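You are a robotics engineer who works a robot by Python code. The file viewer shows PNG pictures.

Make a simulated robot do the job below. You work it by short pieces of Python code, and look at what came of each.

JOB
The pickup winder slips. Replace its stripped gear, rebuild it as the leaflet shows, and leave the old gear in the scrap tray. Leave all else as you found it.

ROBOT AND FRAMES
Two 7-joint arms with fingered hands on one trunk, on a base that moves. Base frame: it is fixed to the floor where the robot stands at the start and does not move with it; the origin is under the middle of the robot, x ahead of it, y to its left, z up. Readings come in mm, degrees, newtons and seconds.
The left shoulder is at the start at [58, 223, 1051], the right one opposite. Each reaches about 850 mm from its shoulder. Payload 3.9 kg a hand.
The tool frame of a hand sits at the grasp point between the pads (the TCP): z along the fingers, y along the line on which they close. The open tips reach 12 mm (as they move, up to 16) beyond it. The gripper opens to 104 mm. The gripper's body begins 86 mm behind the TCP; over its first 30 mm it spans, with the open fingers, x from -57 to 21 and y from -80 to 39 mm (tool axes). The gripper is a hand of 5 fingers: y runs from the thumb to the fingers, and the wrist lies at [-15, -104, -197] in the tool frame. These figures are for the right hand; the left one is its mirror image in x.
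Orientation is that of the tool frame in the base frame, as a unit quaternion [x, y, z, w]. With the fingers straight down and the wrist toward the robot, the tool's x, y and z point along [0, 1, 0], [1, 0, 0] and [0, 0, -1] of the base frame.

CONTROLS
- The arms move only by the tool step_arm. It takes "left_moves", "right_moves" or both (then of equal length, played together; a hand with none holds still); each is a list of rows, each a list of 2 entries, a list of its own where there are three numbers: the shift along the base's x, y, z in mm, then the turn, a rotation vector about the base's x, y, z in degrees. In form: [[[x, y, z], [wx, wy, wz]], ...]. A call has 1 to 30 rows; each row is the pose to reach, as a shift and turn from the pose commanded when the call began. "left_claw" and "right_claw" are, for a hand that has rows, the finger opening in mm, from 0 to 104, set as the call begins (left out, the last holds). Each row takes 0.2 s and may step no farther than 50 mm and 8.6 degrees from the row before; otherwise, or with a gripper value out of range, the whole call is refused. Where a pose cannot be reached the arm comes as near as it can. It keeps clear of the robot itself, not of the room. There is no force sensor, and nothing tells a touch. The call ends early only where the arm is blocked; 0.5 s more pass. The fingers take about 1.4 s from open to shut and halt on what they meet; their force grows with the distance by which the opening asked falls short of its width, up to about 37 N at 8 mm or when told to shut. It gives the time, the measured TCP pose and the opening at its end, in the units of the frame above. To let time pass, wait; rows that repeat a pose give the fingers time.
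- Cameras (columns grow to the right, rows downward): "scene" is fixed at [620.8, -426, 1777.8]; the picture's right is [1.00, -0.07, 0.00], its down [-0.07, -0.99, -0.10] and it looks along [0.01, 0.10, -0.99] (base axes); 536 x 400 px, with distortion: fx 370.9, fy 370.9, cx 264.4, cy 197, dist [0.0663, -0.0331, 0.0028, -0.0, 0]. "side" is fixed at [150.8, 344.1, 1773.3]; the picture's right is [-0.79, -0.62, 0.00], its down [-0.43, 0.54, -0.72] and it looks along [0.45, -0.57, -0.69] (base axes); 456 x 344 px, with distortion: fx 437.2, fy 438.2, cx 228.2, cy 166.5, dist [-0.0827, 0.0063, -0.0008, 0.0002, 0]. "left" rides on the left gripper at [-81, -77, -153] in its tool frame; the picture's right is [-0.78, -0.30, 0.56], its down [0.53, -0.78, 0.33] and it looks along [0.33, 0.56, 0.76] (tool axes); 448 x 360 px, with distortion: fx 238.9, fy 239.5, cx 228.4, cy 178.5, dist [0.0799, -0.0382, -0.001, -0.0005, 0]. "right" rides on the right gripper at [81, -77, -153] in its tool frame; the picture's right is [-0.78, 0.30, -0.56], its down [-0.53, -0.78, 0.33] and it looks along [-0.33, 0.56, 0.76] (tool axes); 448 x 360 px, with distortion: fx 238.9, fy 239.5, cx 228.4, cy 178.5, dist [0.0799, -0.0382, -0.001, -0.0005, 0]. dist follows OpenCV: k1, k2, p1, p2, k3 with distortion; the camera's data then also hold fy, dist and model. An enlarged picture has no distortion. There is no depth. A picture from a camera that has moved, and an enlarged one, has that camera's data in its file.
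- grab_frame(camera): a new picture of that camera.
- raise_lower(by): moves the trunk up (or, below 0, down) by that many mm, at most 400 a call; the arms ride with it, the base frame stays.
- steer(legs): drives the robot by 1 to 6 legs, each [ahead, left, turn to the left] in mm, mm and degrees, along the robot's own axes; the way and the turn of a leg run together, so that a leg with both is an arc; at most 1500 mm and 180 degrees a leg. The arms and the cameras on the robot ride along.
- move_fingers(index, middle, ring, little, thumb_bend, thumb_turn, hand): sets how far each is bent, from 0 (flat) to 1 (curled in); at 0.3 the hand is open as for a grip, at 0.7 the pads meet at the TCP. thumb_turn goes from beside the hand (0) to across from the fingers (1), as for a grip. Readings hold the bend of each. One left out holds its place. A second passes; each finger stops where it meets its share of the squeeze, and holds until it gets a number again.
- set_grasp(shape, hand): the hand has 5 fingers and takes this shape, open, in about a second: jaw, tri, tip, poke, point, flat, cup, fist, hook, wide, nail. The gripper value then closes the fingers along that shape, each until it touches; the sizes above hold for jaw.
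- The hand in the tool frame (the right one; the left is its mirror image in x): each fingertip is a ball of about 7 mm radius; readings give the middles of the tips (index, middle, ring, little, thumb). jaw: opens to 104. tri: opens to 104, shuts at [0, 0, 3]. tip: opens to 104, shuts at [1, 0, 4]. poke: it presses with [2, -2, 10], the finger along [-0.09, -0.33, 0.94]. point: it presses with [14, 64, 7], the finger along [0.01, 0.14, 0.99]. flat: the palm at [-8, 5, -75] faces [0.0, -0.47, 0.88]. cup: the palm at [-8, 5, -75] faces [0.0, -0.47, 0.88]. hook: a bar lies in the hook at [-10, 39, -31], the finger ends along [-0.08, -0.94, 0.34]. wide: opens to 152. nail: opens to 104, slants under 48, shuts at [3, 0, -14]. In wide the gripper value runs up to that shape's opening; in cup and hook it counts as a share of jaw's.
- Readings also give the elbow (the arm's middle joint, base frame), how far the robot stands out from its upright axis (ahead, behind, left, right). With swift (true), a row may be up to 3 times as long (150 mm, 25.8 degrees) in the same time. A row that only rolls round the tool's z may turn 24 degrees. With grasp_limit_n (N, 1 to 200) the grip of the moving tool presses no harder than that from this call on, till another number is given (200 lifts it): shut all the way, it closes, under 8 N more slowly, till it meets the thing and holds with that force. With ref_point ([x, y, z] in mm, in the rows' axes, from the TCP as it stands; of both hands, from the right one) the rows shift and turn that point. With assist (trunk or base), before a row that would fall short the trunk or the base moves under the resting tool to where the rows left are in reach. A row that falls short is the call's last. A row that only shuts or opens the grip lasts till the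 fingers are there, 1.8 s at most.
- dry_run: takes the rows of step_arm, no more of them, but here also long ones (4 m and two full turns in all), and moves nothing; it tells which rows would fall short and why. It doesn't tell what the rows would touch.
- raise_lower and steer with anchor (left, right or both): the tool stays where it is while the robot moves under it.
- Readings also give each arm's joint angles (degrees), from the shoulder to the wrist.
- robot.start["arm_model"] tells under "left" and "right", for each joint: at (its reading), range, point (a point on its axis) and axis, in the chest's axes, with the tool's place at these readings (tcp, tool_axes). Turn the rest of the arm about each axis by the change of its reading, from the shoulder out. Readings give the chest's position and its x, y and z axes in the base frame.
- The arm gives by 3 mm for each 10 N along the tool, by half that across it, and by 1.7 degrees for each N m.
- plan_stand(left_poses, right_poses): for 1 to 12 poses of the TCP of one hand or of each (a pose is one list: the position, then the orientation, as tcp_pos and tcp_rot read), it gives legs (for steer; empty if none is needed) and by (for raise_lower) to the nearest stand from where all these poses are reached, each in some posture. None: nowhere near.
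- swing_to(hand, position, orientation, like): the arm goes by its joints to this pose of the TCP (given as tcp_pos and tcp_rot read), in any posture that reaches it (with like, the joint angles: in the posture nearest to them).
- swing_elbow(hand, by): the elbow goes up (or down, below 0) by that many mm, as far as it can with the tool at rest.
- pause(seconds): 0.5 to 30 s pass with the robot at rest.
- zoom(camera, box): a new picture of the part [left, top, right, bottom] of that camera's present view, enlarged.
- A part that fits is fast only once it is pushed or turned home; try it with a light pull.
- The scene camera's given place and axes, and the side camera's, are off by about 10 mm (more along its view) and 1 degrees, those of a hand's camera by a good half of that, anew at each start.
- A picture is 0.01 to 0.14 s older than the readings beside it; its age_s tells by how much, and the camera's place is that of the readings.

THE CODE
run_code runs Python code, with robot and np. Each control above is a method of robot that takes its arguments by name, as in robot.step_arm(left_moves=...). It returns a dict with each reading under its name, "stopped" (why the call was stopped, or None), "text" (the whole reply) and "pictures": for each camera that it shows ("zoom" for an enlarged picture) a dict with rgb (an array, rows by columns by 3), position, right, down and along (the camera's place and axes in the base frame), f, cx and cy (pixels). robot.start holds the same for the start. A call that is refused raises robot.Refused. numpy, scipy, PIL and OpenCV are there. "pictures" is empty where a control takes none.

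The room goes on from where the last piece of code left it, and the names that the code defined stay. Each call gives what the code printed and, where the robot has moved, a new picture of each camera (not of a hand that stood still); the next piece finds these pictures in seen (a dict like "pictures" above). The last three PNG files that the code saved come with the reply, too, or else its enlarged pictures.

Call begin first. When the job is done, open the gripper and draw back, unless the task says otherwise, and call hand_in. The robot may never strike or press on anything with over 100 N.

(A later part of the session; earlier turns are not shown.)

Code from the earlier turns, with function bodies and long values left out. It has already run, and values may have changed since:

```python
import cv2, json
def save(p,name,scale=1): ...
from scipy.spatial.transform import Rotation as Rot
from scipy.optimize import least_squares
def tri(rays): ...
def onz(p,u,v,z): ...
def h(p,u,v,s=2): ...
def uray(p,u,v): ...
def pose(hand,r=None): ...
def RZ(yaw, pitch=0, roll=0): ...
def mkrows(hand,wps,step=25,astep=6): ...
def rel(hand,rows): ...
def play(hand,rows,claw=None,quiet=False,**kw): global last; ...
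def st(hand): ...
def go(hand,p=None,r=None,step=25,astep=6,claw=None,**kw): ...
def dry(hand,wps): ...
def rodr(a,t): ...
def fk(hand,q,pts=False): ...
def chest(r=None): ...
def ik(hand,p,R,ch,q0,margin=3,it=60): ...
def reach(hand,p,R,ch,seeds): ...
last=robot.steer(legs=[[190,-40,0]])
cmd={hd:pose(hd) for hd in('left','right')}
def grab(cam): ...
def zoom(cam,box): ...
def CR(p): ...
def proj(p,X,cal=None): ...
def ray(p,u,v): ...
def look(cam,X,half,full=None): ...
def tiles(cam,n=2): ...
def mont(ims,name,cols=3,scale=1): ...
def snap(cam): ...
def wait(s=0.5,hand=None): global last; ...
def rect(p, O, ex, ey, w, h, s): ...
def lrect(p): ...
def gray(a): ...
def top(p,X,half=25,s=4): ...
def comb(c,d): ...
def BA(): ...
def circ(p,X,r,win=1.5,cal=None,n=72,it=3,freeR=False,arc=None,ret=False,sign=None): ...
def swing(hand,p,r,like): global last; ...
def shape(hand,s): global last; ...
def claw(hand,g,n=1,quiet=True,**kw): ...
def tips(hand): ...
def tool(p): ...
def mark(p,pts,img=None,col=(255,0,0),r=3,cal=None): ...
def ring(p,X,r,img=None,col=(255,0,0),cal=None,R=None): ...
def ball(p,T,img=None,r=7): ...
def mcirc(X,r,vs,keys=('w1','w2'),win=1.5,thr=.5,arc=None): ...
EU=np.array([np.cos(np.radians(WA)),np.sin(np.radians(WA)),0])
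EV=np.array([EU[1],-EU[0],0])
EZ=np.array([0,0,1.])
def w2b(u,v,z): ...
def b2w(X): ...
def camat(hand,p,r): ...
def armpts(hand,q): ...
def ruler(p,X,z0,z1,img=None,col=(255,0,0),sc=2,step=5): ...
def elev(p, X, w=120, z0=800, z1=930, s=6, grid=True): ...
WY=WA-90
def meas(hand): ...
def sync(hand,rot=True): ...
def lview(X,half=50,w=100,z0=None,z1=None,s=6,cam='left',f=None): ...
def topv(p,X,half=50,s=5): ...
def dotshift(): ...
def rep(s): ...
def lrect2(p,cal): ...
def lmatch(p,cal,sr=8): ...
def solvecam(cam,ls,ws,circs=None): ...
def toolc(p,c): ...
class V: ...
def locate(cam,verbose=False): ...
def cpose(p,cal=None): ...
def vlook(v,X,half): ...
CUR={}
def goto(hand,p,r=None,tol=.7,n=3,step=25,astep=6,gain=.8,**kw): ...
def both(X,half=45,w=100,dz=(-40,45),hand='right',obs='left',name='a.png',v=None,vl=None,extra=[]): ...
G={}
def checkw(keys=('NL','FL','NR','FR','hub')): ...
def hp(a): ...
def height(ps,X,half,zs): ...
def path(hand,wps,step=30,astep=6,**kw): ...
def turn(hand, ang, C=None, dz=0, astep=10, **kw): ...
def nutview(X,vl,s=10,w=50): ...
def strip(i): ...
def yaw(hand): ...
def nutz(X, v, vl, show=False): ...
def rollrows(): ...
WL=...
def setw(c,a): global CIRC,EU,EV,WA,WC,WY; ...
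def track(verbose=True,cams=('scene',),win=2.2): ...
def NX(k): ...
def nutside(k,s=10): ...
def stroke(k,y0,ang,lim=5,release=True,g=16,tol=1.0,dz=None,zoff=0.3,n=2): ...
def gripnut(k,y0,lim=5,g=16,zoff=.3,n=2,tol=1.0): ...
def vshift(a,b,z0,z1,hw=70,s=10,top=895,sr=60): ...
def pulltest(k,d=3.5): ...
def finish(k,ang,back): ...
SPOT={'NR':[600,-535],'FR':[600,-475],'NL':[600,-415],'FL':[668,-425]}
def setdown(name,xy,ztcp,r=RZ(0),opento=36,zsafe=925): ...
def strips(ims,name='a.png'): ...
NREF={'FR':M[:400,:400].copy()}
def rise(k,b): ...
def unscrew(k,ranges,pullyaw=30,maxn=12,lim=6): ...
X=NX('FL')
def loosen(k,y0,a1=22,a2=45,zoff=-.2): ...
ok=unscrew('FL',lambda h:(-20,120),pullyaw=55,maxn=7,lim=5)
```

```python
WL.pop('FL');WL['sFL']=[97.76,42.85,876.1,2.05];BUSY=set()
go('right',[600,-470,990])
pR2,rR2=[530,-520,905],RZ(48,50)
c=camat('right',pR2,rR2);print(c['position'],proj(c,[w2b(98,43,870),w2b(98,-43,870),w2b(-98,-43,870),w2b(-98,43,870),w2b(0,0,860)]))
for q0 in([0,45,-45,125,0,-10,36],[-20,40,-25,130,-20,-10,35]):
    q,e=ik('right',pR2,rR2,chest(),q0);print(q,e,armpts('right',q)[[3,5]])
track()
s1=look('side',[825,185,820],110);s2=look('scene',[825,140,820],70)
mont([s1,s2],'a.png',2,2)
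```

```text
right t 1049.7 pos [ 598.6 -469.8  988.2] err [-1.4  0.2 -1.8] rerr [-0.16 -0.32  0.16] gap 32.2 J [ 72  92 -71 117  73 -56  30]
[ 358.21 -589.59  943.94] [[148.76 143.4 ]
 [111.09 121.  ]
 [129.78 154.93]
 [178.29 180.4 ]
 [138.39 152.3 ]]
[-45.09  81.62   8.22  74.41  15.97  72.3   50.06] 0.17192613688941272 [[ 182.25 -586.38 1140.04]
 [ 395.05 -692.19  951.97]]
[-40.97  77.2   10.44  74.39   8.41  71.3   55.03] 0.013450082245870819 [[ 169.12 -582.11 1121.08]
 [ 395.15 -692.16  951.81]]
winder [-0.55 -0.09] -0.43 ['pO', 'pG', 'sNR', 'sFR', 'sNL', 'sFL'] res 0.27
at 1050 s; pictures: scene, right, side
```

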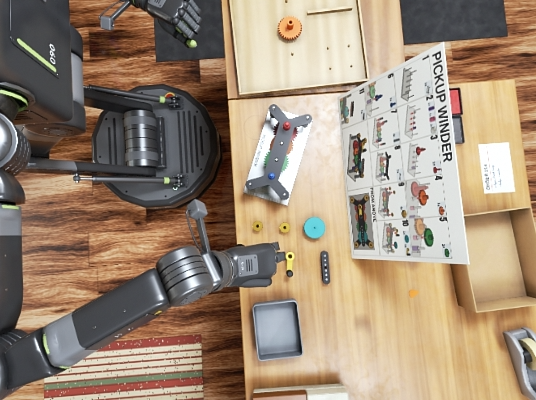

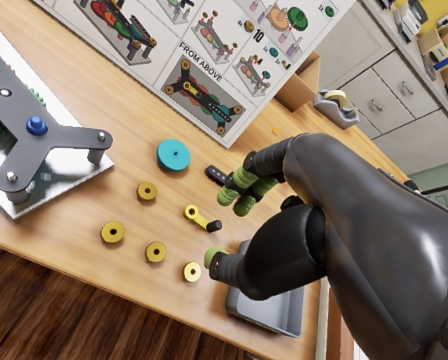

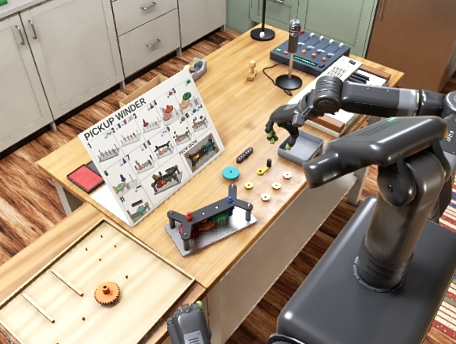

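View /workdir/runs/start0/a.png

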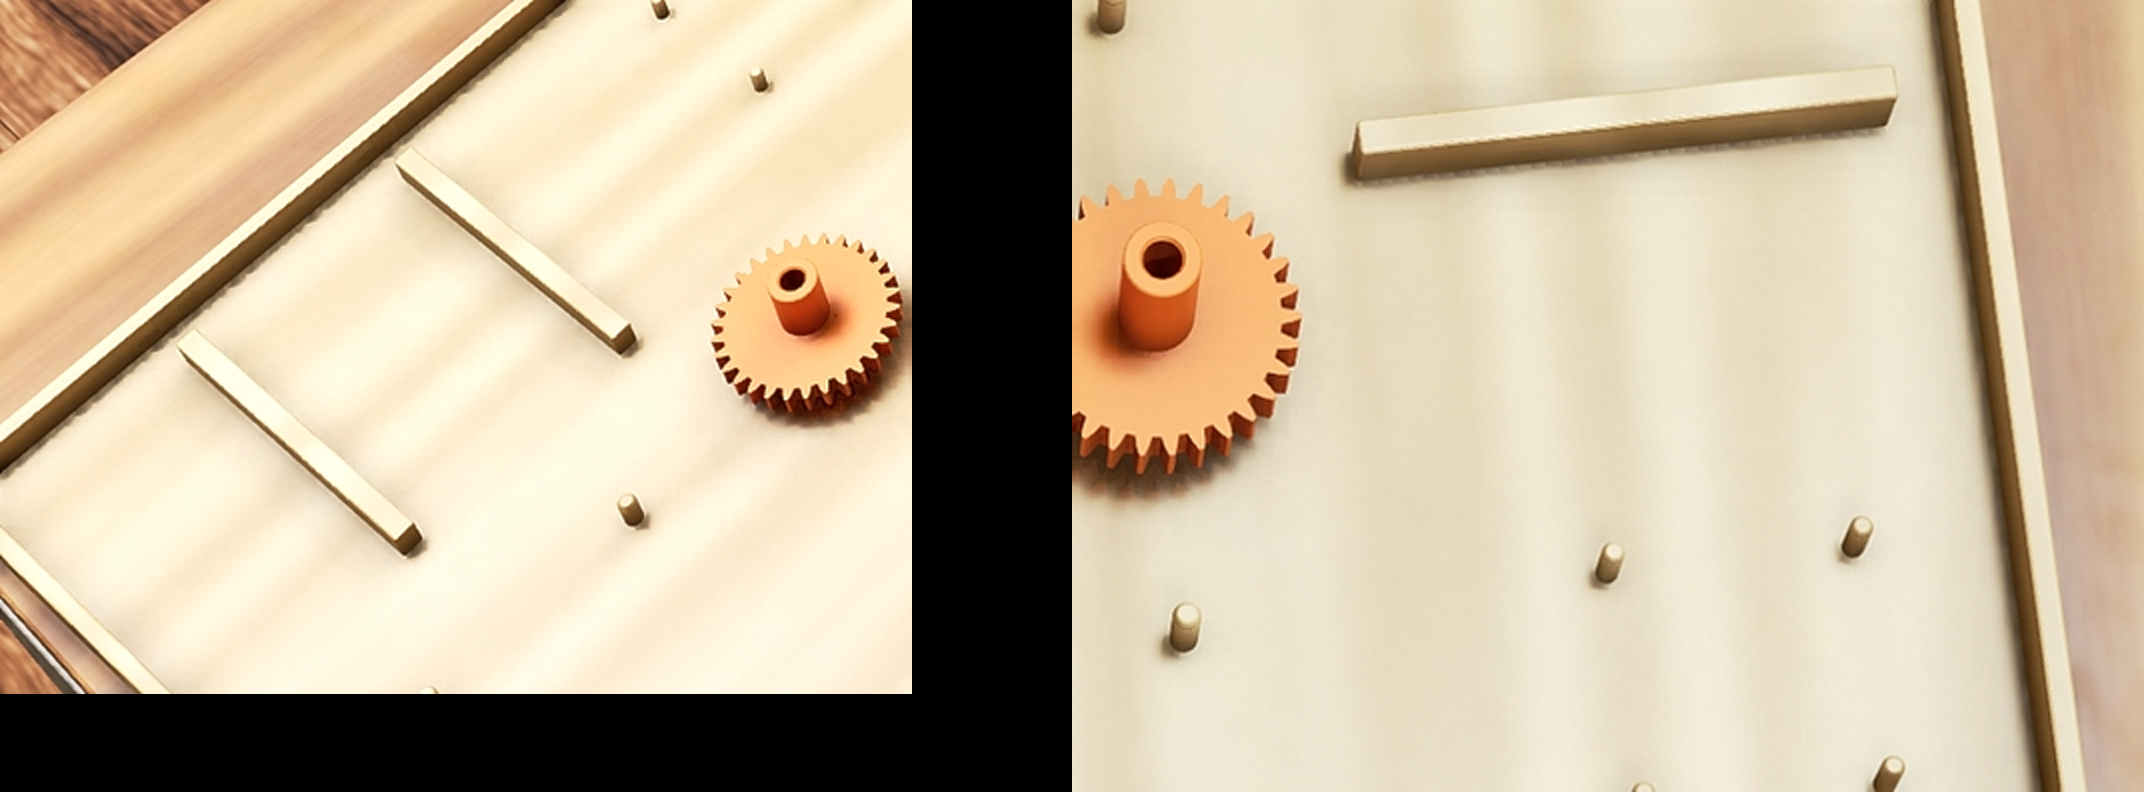

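```python
for a,b in[((632,322),(1361,153)),((617,338),(1359,122)),((412,148),(1896,97)),((397,164),(1893,66)),((627,353),None),((792,278),(1162,258))]:
    if b:print(tri([h(s1,*a),h(s2,b[0]-1072,b[1])]))
Xr=tri([h(s1,632,322),h(s2,1361-1072,153)])[0];zr=Xr[2]
print([onz(s1,u/2,v/2,zr) for u,v in[(415,522),(398,540),(196,330),(180,346)]])
o,d=h(s2,1360-1072,177);print('floor',o+d*((Xr[1]-o[1])/d[1]))
for p,r in[([540,-430,930],RZ(25,45)),([540,-420,915],RZ(20,52)),([530,-400,915],RZ(15,52)),([550,-440,920],RZ(30,40))]:
    c=camat('right',p,r);print(c['position'],proj(c,[w2b(98,43,870),w2b(98,-43,870),w2b(-98,-43,870),w2b(-98,43,870),w2b(0,0,860)]).round().tolist())
    for q0 in([0,80,-45,125,60,-30,36],[-20,70,0,130,90,-10,0]):
        q,e=ik('right',p,r,chest(),q0);print('  ',q.round(),round(e,1),armpts('right',q)[[3,5]].round().tolist())
```

```text
(array([770.26, 131.28, 818.54]), [0.41835102032630633, 0.4183510203267056])
(array([770.12, 138.4 , 818.15]), [0.8566475746235738, 0.8566475746235765])
(array([889.28, 135.59, 817.89]), [0.36832414711075256, 0.3683241471106398])
(array([889.09, 142.94, 817.05]), [0.8795558832701573, 0.8795558832699847])
(array([721.61,  93.98, 847.79]), [0.010244010223491518, 0.010244010223507965])
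[array([766.9 , 221.02, 818.54]), array([766.03, 228.17, 818.54]), array([884.95, 225.18, 818.54]), array([883.88, 232.03, 818.54])]
floor [771.35 131.28 809.69]
[ 358.33 -425.23  983.32] [[104.0, 123.0], [47.0, 99.0], [115.0, 186.0], [169.0, 195.0], [104.0, 153.0]]
   [ 112.  117. -141.  117.   19.   21.   43.] 0.2 [[79.0, -560.0, 1123.0], [353.0, -534.0, 996.0]]
   [-35.  36.  38. 117. 115. -39. -67.] 0.0 [[59.0, -464.0, 969.0], [353.0, -534.0, 996.0]]
[ 354.47 -401.22  948.1 ] [[83.0, 128.0], [21.0, 101.0], [115.0, 189.0], [165.0, 199.0], [91.0, 158.0]]
   [  96.  104. -143.  117.   67.   41.   -5.] 0.0 [[133.0, -582.0, 1165.0], [339.0, -509.0, 954.0]]
   [-32.  25.  36. 117. 117. -38. -77.] 0.0 [[53.0, -411.0, 933.0], [339.0, -509.0, 954.0]]
[ 346.81 -365.12  948.1 ] [[80.0, 127.0], [17.0, 102.0], [129.0, 198.0], [171.0, 202.0], [94.0, 161.0]]
   [  62.   98. -120.  123.  -94.  -53.  158.] 0.0 [[172.0, -589.0, 1190.0], [322.0, -471.0, 954.0]]
   [-59.  56.  23. 124.  57.  22.  -5.] 0.0 [[55.0, -537.0, 1083.0], [322.0, -471.0, 954.0]]
[ 373.16 -448.45  987.29] [[124.0, 110.0], [70.0, 84.0], [122.0, 168.0], [179.0, 182.0], [120.0, 137.0]]
   [ 50. 102. -94. 111.  50.  34.  22.] 0.0 [[164.0, -586.0, 1216.0], [378.0, -556.0, 1004.0]]
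   [-33.  43.  36. 111. 116. -43. -66.] 0.0 [[83.0, -492.0, 984.0], [379.0, -556.0, 1004.0]]
at 1050 s; pictures: none, as the robot has not moved
```

```python
pR2,rR2=np.array([540,-430,925.]),RZ(25,45)
go('right',[560,-480,1030]);swing('right',[540,-450,1030],rR2,[-25,40,35,120,110,-45,-60]);go('right',pR2);wait(.5);CUR['right']=locate('right',True)
go('left',[540,40,1000],RZ(-30,35))
shape('left','tri');claw('left',54)
swing('left',[640,-60,1020],RZ(WY),[70,25,-55,112,50,-90,50])
BR=w2b(0,0,866.2)
go('left',[BR[0],BR[1],960],RZ(WY));v=goto('left',[BR[0],BR[1],900],RZ(WY),n=1,tol=1)
vr=locate('right');T=v.p+v.r.apply(tips('left'))[[0,1,4]]
a=vlook(v,BR+[0,0,10],70);b=vlook(vr,BR+[0,0,15],60);b['rgb']=ball(b,T)
mont([cv2.resize(ball(a,T),None,fx=1.5,fy=1.5),elev(b,BR,130,840,940)],'a.png',2)
```

```text
right t 1050.9 pos [ 558.2 -480.4 1027.7] err [-1.8 -0.4 -2.3] rerr [-0.16 -0.16  0.16] gap 32.2 J [ 77 100 -69 122  80 -60  26]
None
right t 1055.2 pos [ 540.3 -449.9 1030.7] err [0.3 0.1 0.7] rerr [ 0.14 -0.04  0.08] gap 32.2 J [-37  44  53 122 114 -42 -48]
right t 1056.7 pos [ 539.7 -429.2  924.5] err [-0.3  0.8 -0.5] rerr [ 0.12 -0.07  0.17] gap 32.2 J [-33  33  38 116 113 -42 -67]
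right located [ 539.47 -429.73  926.63] vs pic [-0.75 -0.11 -0.11] (151, 1, np.float64(0.06))
left t 1058.1 pos [509.5  33.1 930.9] err [-30.5  -6.9 -69.1] rerr [-5.69 -8.75 -3.49] gap 95.9 J [-16  40 -29 144 -14 -28  37]
None
left t 1063.7 pos [ 640.1  -59.8 1021. ] err [0.1 0.2 1. ] rerr [ 0.22 -0.12 -0.03] gap 53.1 J [ 71  17 -61 110  44 -98  54]
left t 1066.5 pos [ 665.9 -240.4  960. ] err [ 0.17 -1.96  0.  ] rerr [ 0.22 -0.12 -0.12] gap 53.1 J [ 80 -10 -81  76  43 -80  63]
left at [ 665.17 -238.6   899.52] e [-0.57 -0.15 -0.48] er [0.16 0.04 0.03] it 1 (81, 0, np.float64(0.09)) J [ 77  -9 -88  74  41 -73  66]
at 1069 s; pictures: scene, right, left, side, a.png
```

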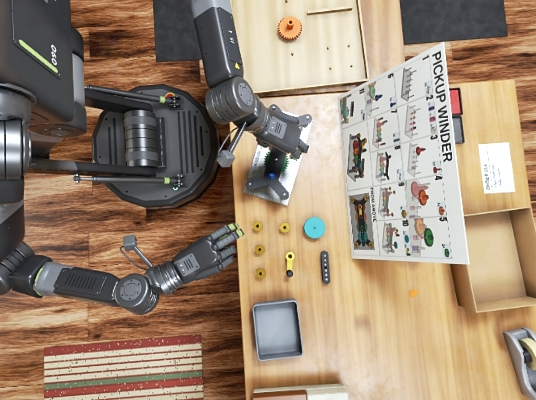

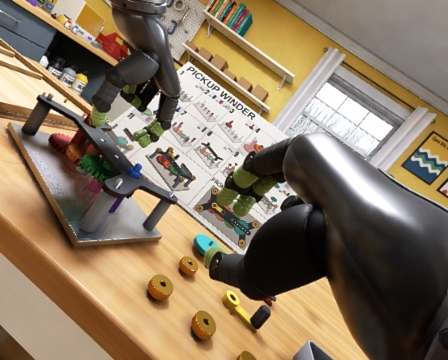

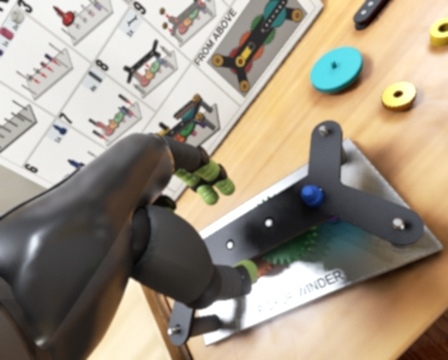

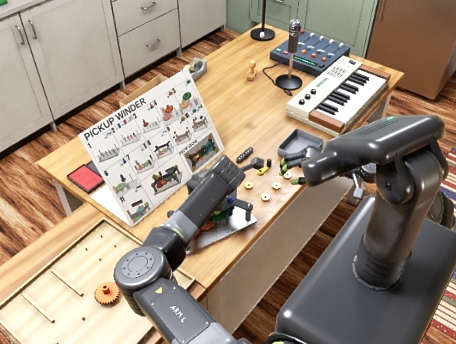

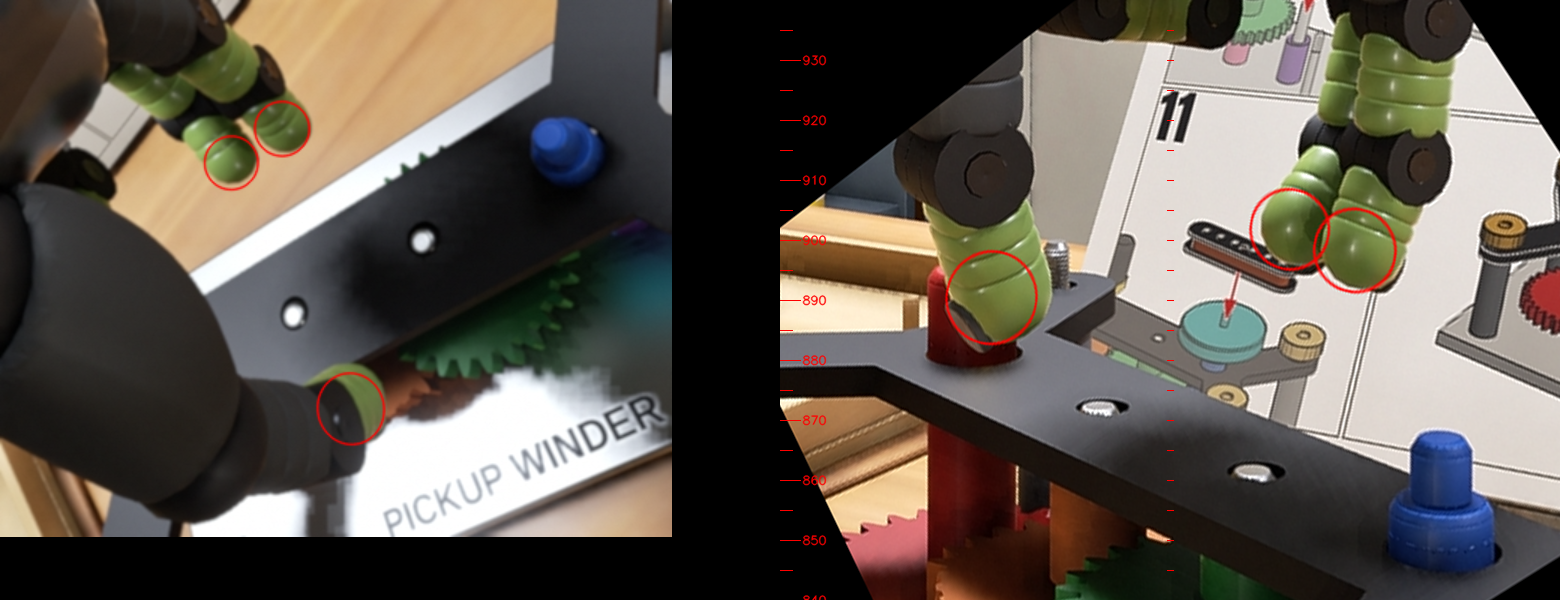

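```python
def play(hand,rows,claw=None,quiet=False,maxerr=9,**kw):
    global last
    for i in range(0,len(rows),30):
        ch=rows[i:i+30]
        a={hand+'_moves':rel(hand,ch)}
        if claw is not None and i==0:a[hand+'_claw']=claw
        last=robot.step_arm(**a,**kw)
        cmd[hand]=ch[-1];p,r=pose(hand)
        if last['stopped'] or np.linalg.norm(p-ch[-1][0])>maxerr or np.degrees((r*ch[-1][1].inv()).magnitude())>3:
            st(hand);cmd[hand]=(p,r);raise RuntimeError('short or stopped: '+str(last['stopped'])+last['text'][:300])
    if not quiet: st(hand)
    return last
v=goto('left',[BR[0],BR[1],866],RZ(WY),n=2,tol=.7,step=5)
claw('left',44,2,grasp_limit_n=7);print(tips('left')[[0,1,4]].tolist());claw('left',30,4);print(last['left_finger_gap'],tips('left')[[0,1,4]].tolist())
def bview(z,name='a.png'):
    vr=locate('right');v=locate('left');CUR['left']=v;CUR['right']=vr
    b=vlook(vr,w2b(0,0,z),95);a=vlook(v,w2b(-35,0,z),90)
    mont([cv2.resize(a['rgb'],None,fx=1.5,fy=1.5,interpolation=cv2.INTER_CUBIC),elev(b,w2b(-10,0,0),210,int(z-65),int(z+55),4.5)],name,2);print('left',v.p,np.degrees((v.r*RZ(WY).inv()).as_rotvec()))
bview(866);G['bridge']=(CUR['left'].p.copy(),CUR['left'].r)
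go('left',cmd['left'][0]+[0,0,4],step=1);bview(866,'b.png');print(tips('left')[[0,1,4]].tolist())
```

```text
left at [ 665.73 -238.59  866.46] e [-0.01 -0.15  0.46] er [ 0.14 -0.02  0.05] it 1 (72, 0, np.float64(0.11)) J [ 74  -9 -90  72  39 -70  67]
[[-9.6, 29.9, 4.2], [7.9, 30.4, 2.5], [0.3, -30.2, 2.9]]
34.8 [[-9.1, 22.1, 4.5], [8.7, 23.5, 2.3], [-0.3, -24.4, 2.2]]
left [ 665.81 -238.55  866.22] [ 0.14 -0.04  0.07]
left t 1076.4 pos [ 667.  -240.   870.1] err [ 1.27 -1.56  0.1 ] rerr [ 0.16 -0.03 -0.03] gap 34.7 J [ 74  -9 -90  72  39 -70  67]
left [ 665.89 -238.51  870.1 ] [0.14 0.05 0.08]
[[-9.1, 22.1, 4.5], [8.7, 23.5, 2.3], [0.0, -25.2, 1.9]]
at 1076 s; pictures: scene, left, side, a.png, b.png
```

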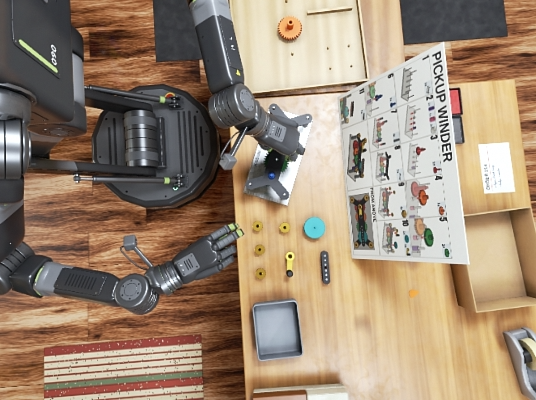

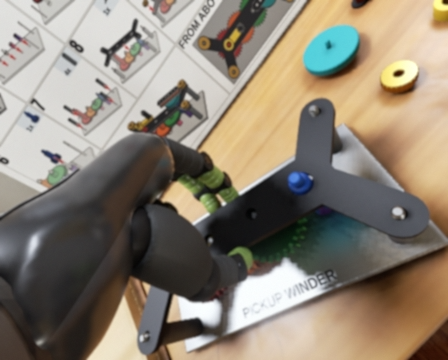

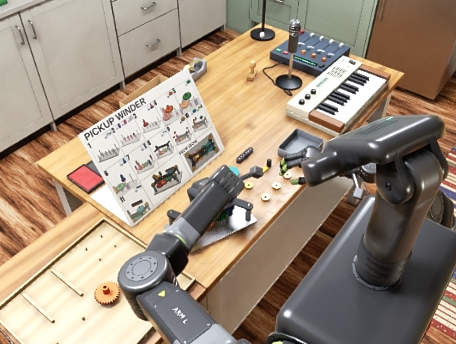

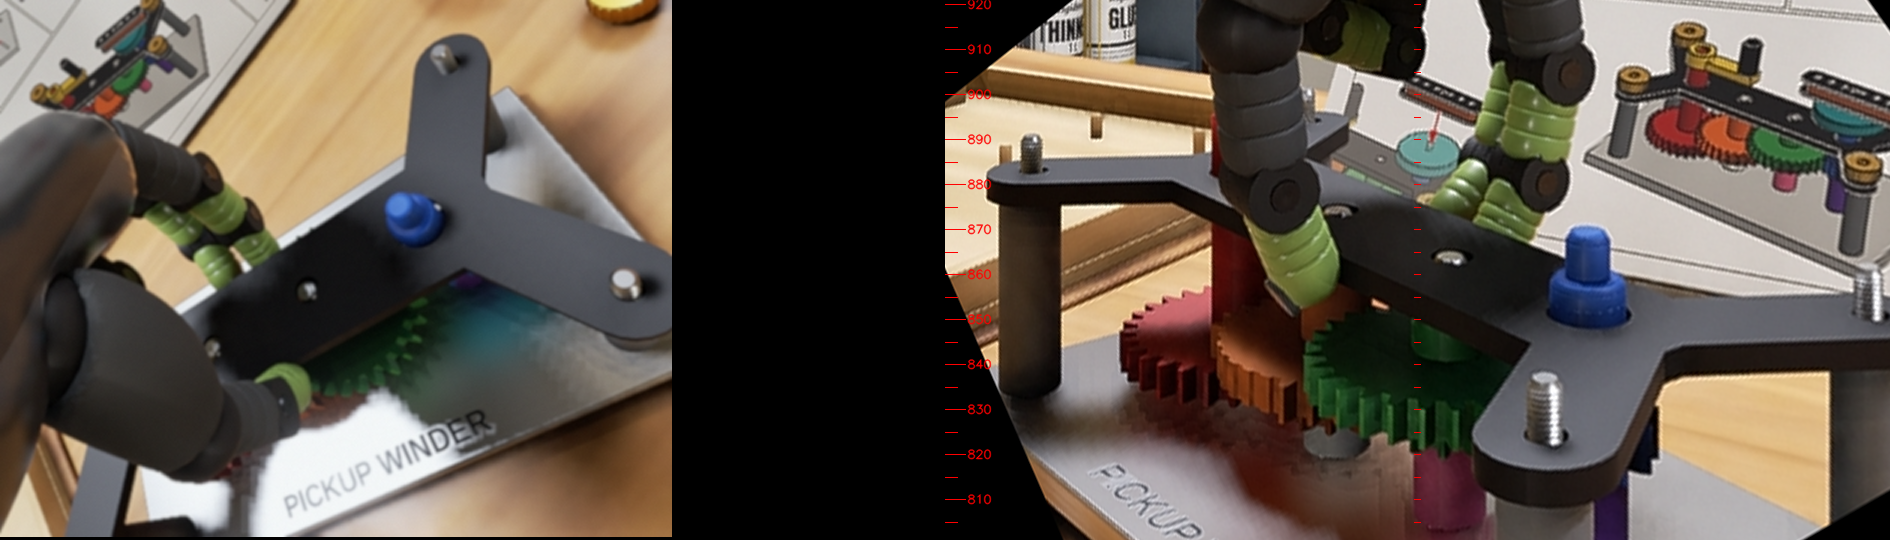

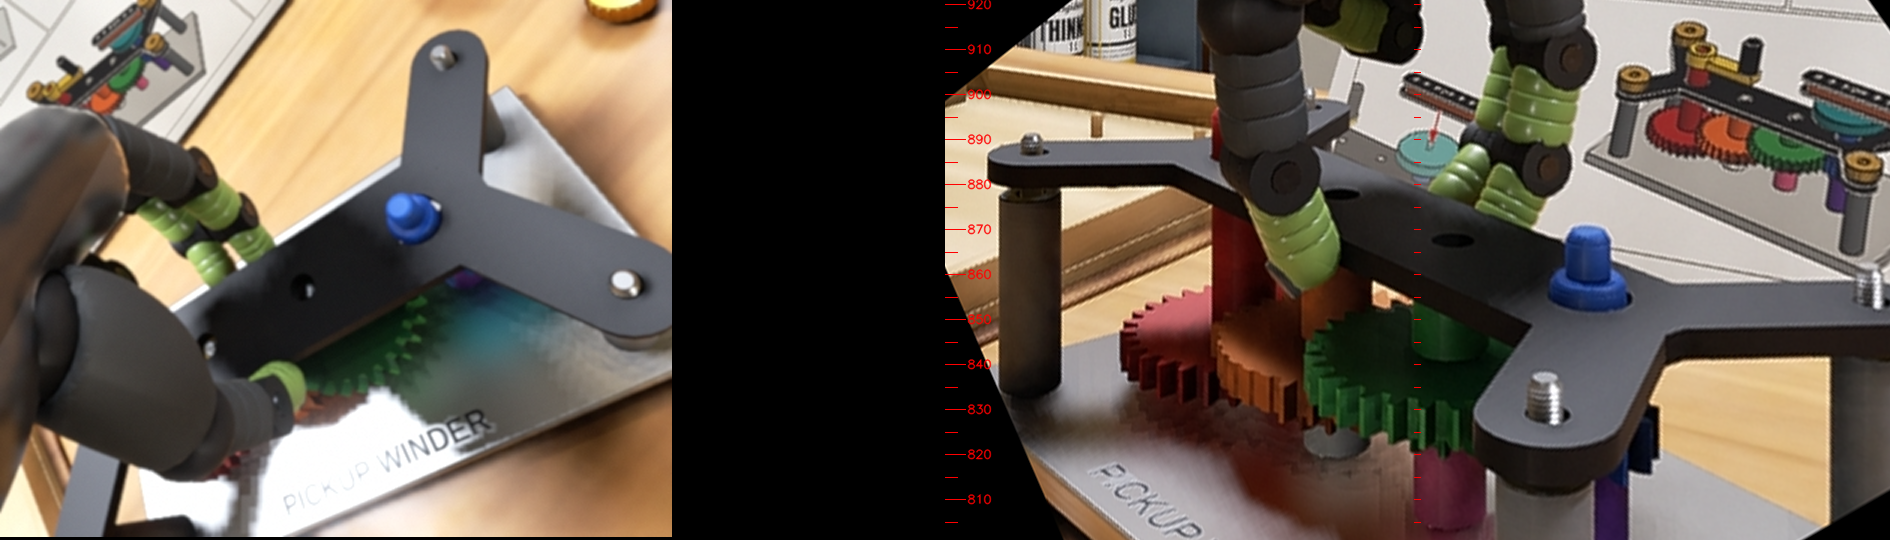

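```python
go('left',cmd['left'][0]+[0,0,14],step=1.5);bview(875)
go('left',cmd['left'][0]+[0,0,26],step=2);bview(890,'b.png');print(tips('left')[[0,1,4]].tolist())
```

```text
left t 1078.7 pos [ 668.4 -239.6  885.4] err [ 2.67 -1.16  1.4 ] rerr [ 0.22 -0.12 -0.03] gap 34.5 J [ 75  -9 -89  72  40 -72  67]
left [ 666.81 -238.43  884.19] [0.13 0.01 0.07]
left t 1081.6 pos [ 668.6 -235.5  908.8] err [ 2.87  2.94 -1.2 ] rerr [ 0.38 -0.15  0.04] gap 32.5 J [ 78  -9 -88  74  42 -74  66]
left [ 667.57 -236.2   909.27] [0.3  0.01 0.19]
[[-9.0, 23.6, 3.7], [9.4, 23.8, 4.7], [-0.6, -24.9, 3.4]]
at 1082 s; pictures: scene, left, side, a.png, b.png
```

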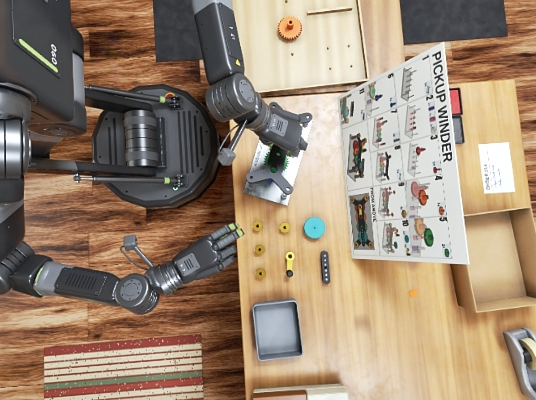

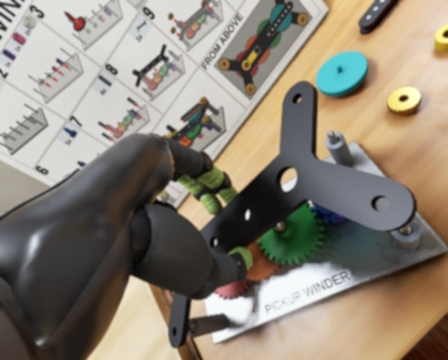

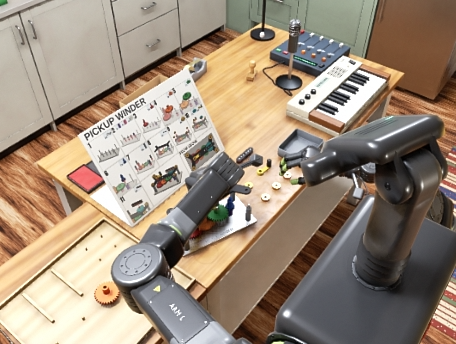

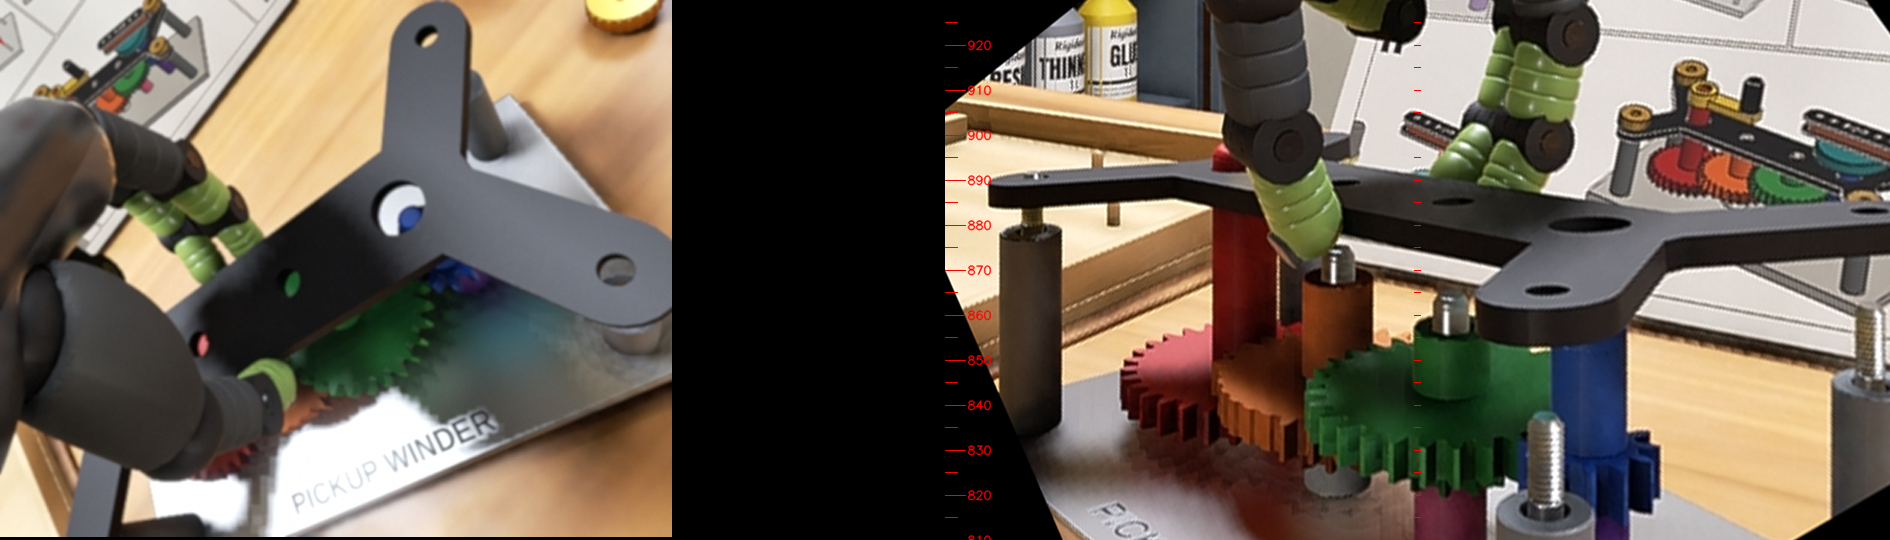

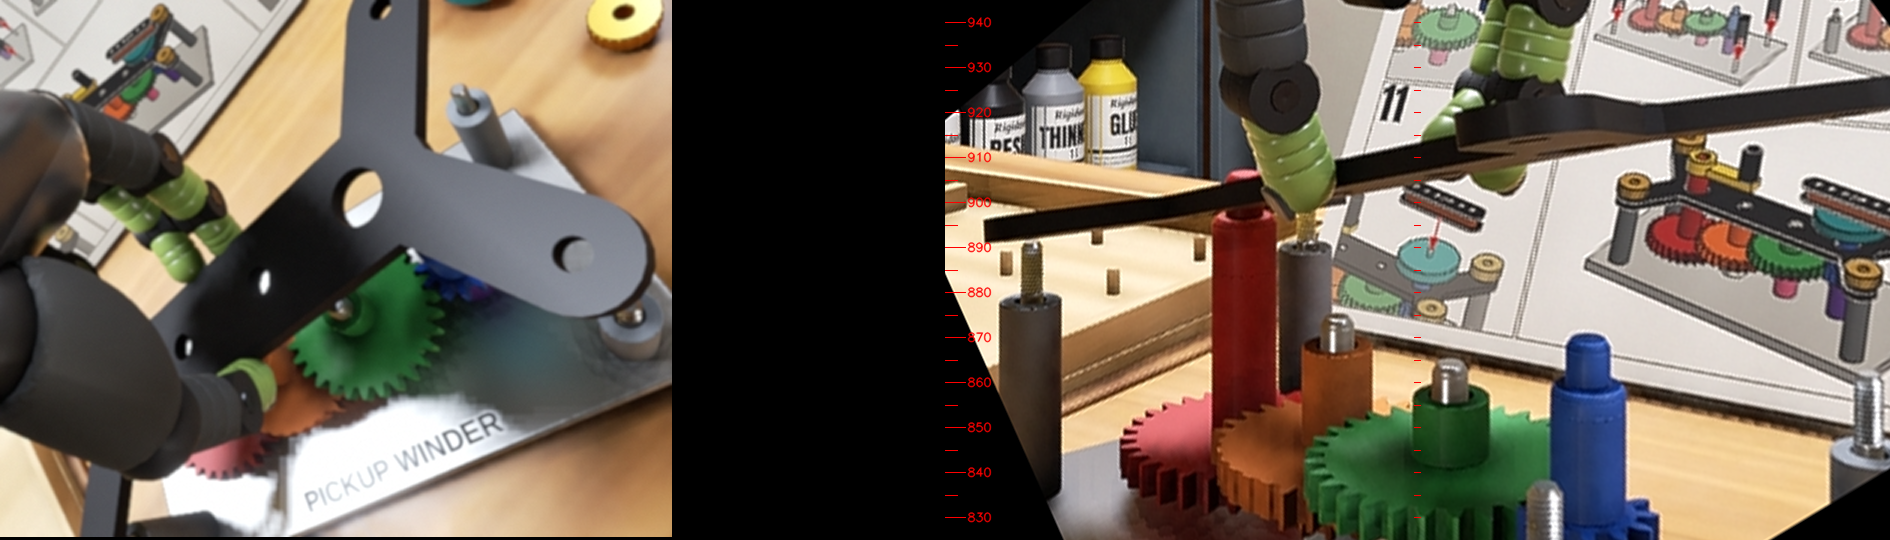

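```python
p0,r0=cmd['left']
# raise the +u end: turn about EV
ax=np.cross(EU,EZ)   # rotation about this axis lifts +u
print(Rot.from_rotvec(ax*.1).apply(EU))
path('left',[(p0+[0,0,8],Rot.from_rotvec(ax*np.radians(5))*r0),(p0+[0,0,20],Rot.from_rotvec(ax*np.radians(10))*r0)],step=2,astep=1)
bview(905);print(tips('left')[[0,1,4]].tolist())
```

```text
[0.36 0.93 0.1 ]
left t 1084.2 pos [ 665.4 -239.4  930.5] err [-0.33 -0.96  0.5 ] rerr [ 0.05 -0.12 -0.12] gap 32.0 J [ 82 -14 -89  70  43 -81  63]
left [ 664.72 -239.13  930.96] [ 9.42 -3.6  -0.09]
[[-8.0, 24.2, 3.9], [9.3, 22.4, 4.0], [-0.5, -24.4, 3.1]]
at 1084 s; pictures: scene, left, side, a.png
```

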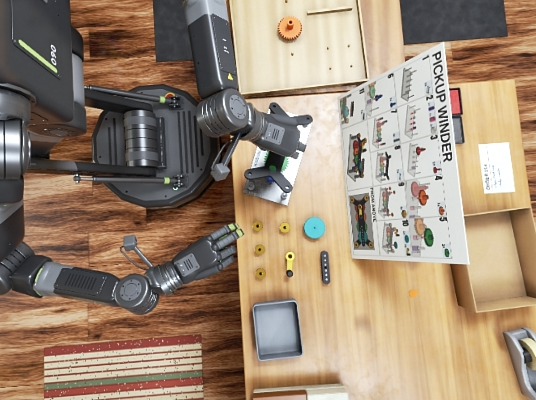

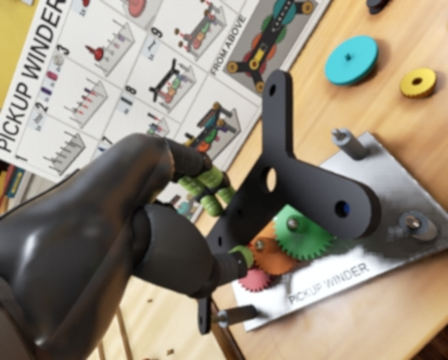

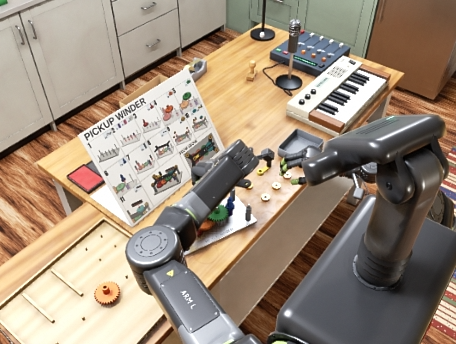

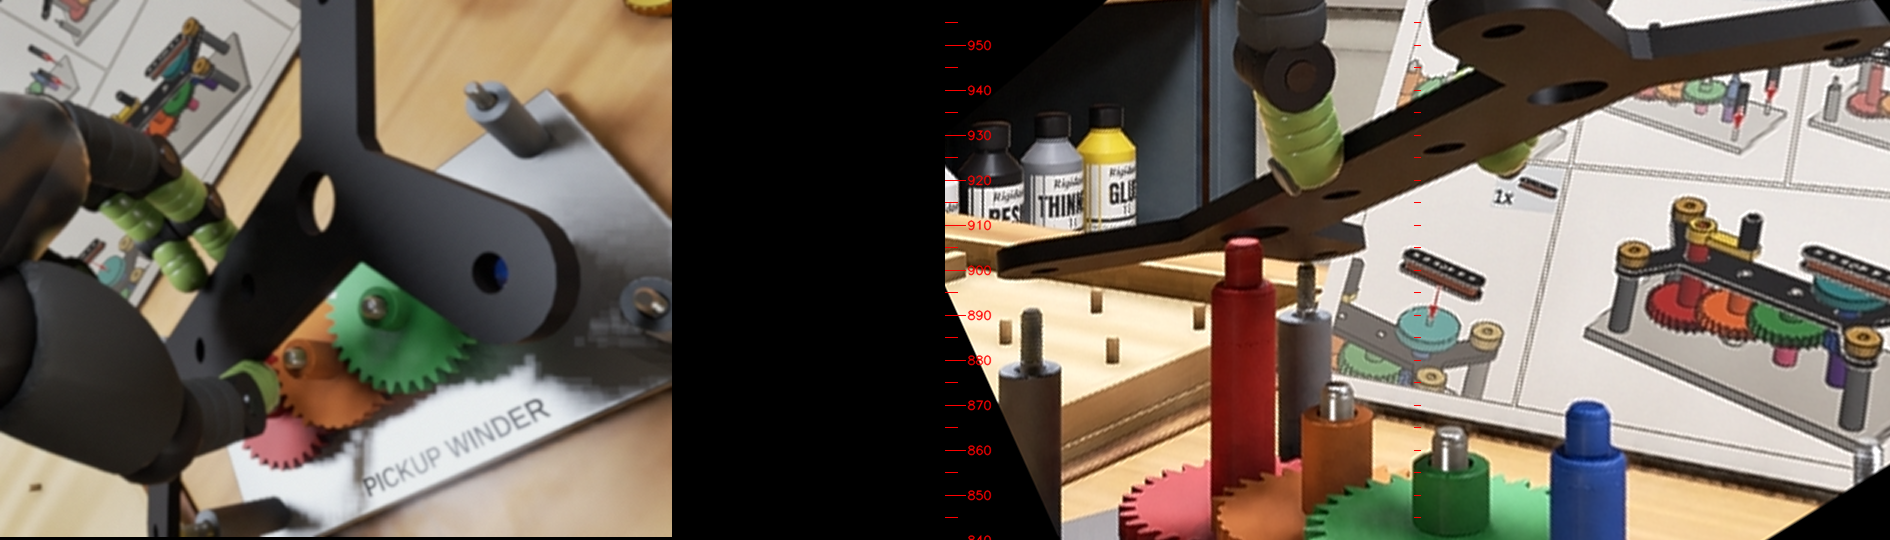

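```python
vr=CUR['right'];v=CUR['left']
a=vlook(v,w2b(0,0,925),40);b=vlook(vr,w2b(0,0,925),45)
sc=look('scene',w2b(0,0,920),125);br=vlook(vr,w2b(0,0,925),120);bl=vlook(v,w2b(-30,0,925),110)
mont([a,b],'a.png',2,1.8);mont([sc,br,bl],'b.png',2,1.8)
print(tips('left'),last['left_bend'])
```

```text
[[ -8.   24.2   3.9]
 [  9.3  22.4   4. ]
 [ 25.3  -3.9 -66.2]
 [ 37.2  -4.8 -71.1]
 [ -0.5 -24.4   3.1]] [0.57, 0.58, 1.0, 1.0, 0.58, 1.0]
at 1084 s; pictures: a.png, b.png
```

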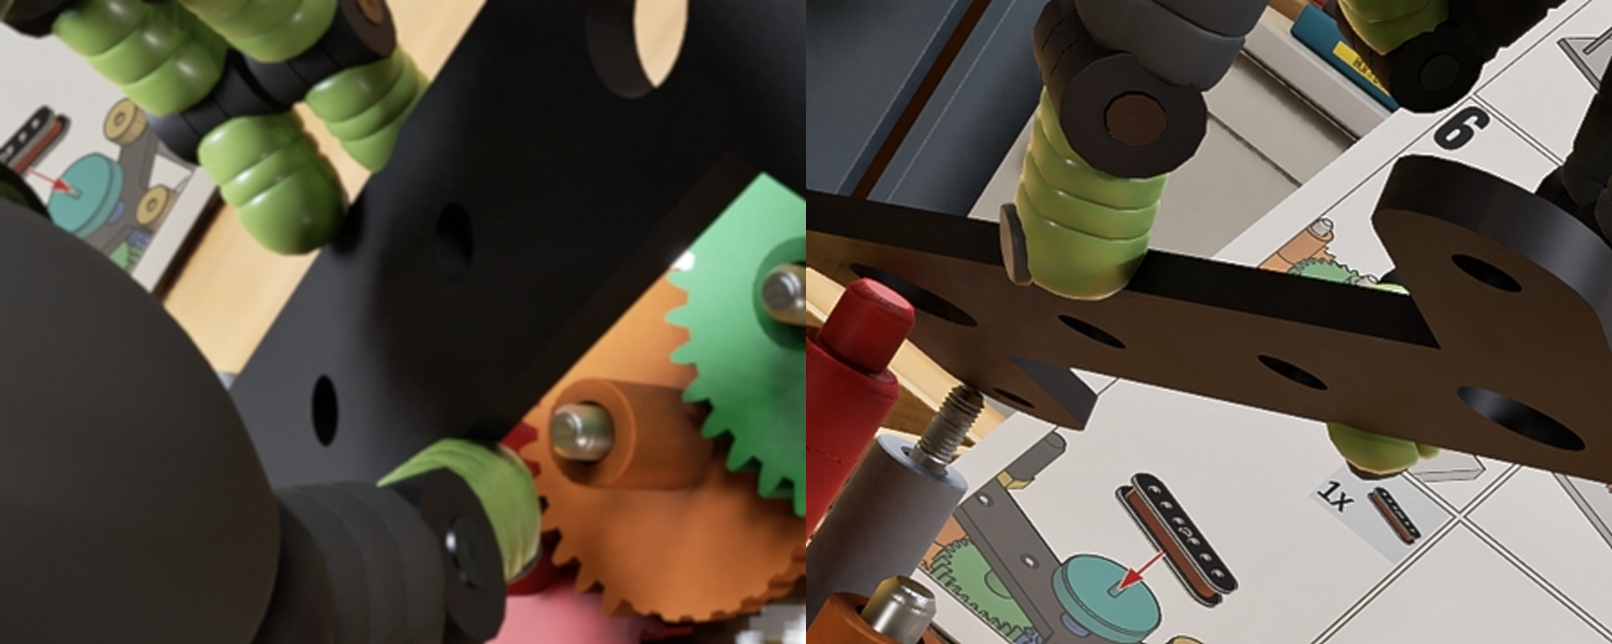

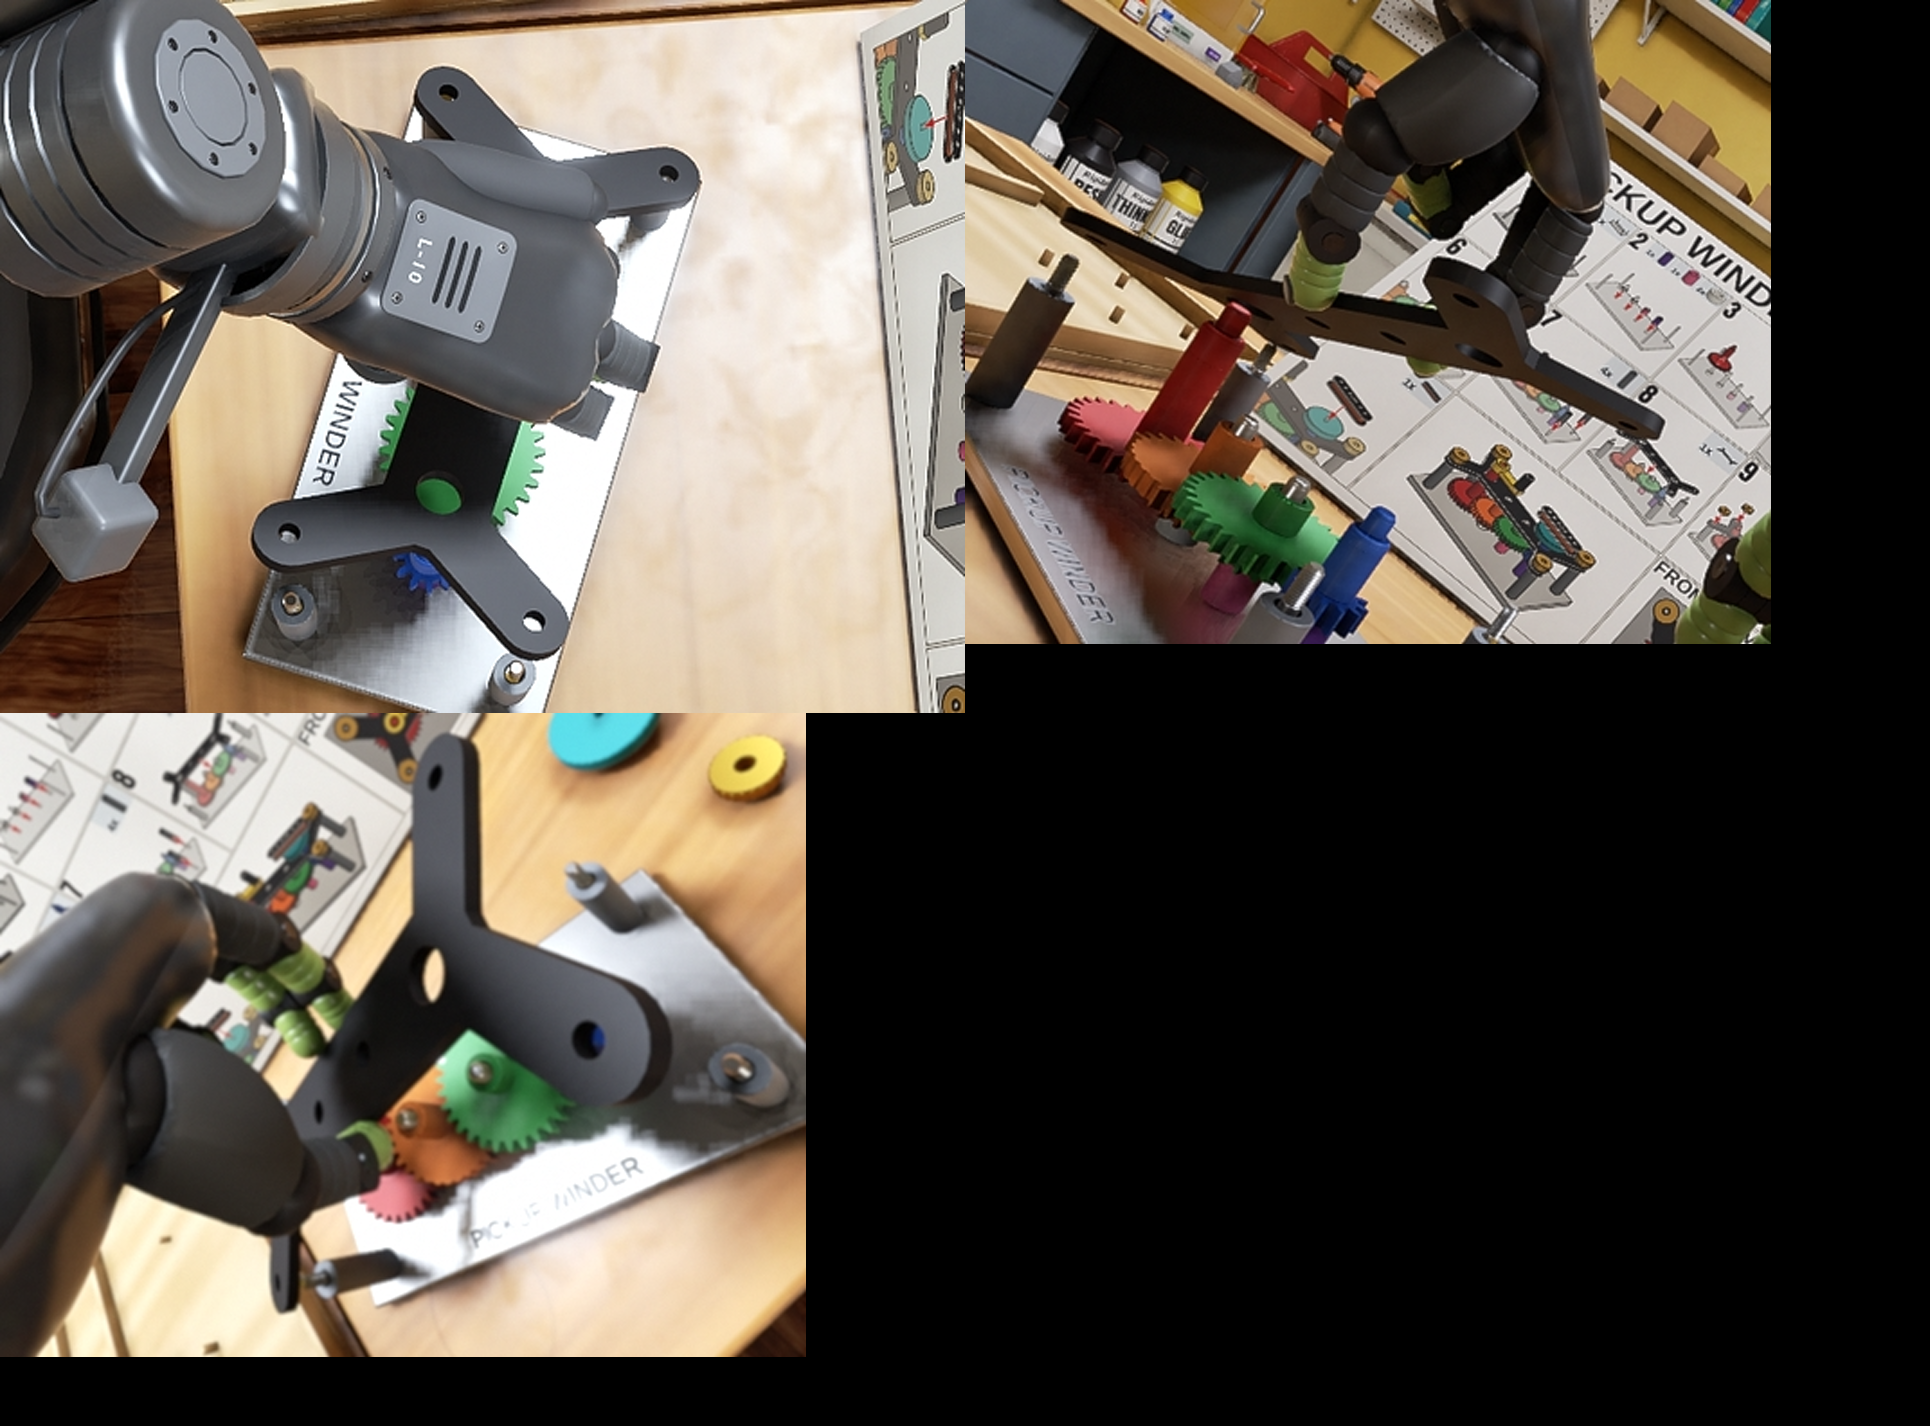

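```python
HB={'NL':[97.76,-42.85],'FL':[97.76,42.85],'NR':[-97.76,-42.85],'FR':[-97.76,42.85],'red':[63.5,0],'blue':[-63.5,0],'pO':[21.2,0],'pG':[-21.2,0]}
def Wm():return np.array([EV,EU,EZ]).T   # right-handed axes (v,u,z)
def bpts(x,L):
    # x: centre of top face (3), rotation vector (deg, about v,u,z); L: points (u,v,z)
    L=np.atleast_2d(np.array(L,float));R=Wm()@Rot.from_rotvec(np.radians(x[3:6])).as_matrix()
    return x[:3]+L[:,[1,0,2]]@R.T
ob=[(sc,'NL',0,449,92),(sc,'FL',0,669,173),(sc,'NR',0,289,533),(sc,'FR',0,534,621),(bl,'FR',0,435,775-713),(bl,'NR',0,588,1040-713),(bl,'NL',0,278,1280-713),(bl,'pO',0,318,1111-713),(br,'NR',-6,1466-965,298),(br,'FR',-6,1628-965,426),(br,'blue',-6,1473-965,354),(br,'pG',-6,1393-965,337)]
fun=lambda x:np.concatenate([proj(p,bpts(x,HB[k]+[z]))[0]-(np.array([u,v])+.5)/1.8+.5 for p,k,z,u,v in ob])
so=least_squares(fun,np.r_[w2b(0,0,930),-25,0,0]);xb=so.x;print(b2w(xb[:3]),xb[3:],np.round(so.fun,1))
for k in HB:print(k,b2w(bpts(xb,HB[k]+[-6]))[0])
print('hole edge',b2w(bpts(xb,[[63.5+9.2,0,-6],[63.5-9.2,0,-6]])))
T=CUR['left'].p+CUR['left'].r.apply(tips('left'))[[0,1,4]];Rb=Wm()@Rot.from_rotvec(np.radians(xb[3:])).as_matrix()
print('tips in bridge frame (u,v,z)',((T-xb[:3])@Rb)[:,[1,0,2]])
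```

```text
[  2.39   0.62 926.24] [-21.78   4.81  -1.73] [ 0.   0.2  0.   0.4 -0.6 -0.3 -0.7 -0.2  0.2  1.7 -0.6  0.2 -0.4  0.7  0.2  0.3 -0.1  1.  -0.  -0.5  3.4  0.5  0.2  0.2]
NL [ 92.85 -41.25 887.61]
FL [ 88.98  44.11 881.08]
NR [-88.63 -43.92 960.3 ]
FR [-92.5   41.44 953.77]
red [ 59.12   0.96 897.08]
blue [-58.77  -0.77 944.3 ]
pO [ 19.85   0.39 912.81]
pG [-19.5   -0.19 928.57]
hole edge [[ 67.66   1.09 893.66]
 [ 50.58   0.84 900.5 ]]
tips in bridge frame (u,v,z) [[ -9.35  23.3   -2.42]
 [  5.36  20.54   6.43]
 [ -4.01 -25.59  -2.  ]]
at 1084 s; pictures: none, as the robot has not moved
```

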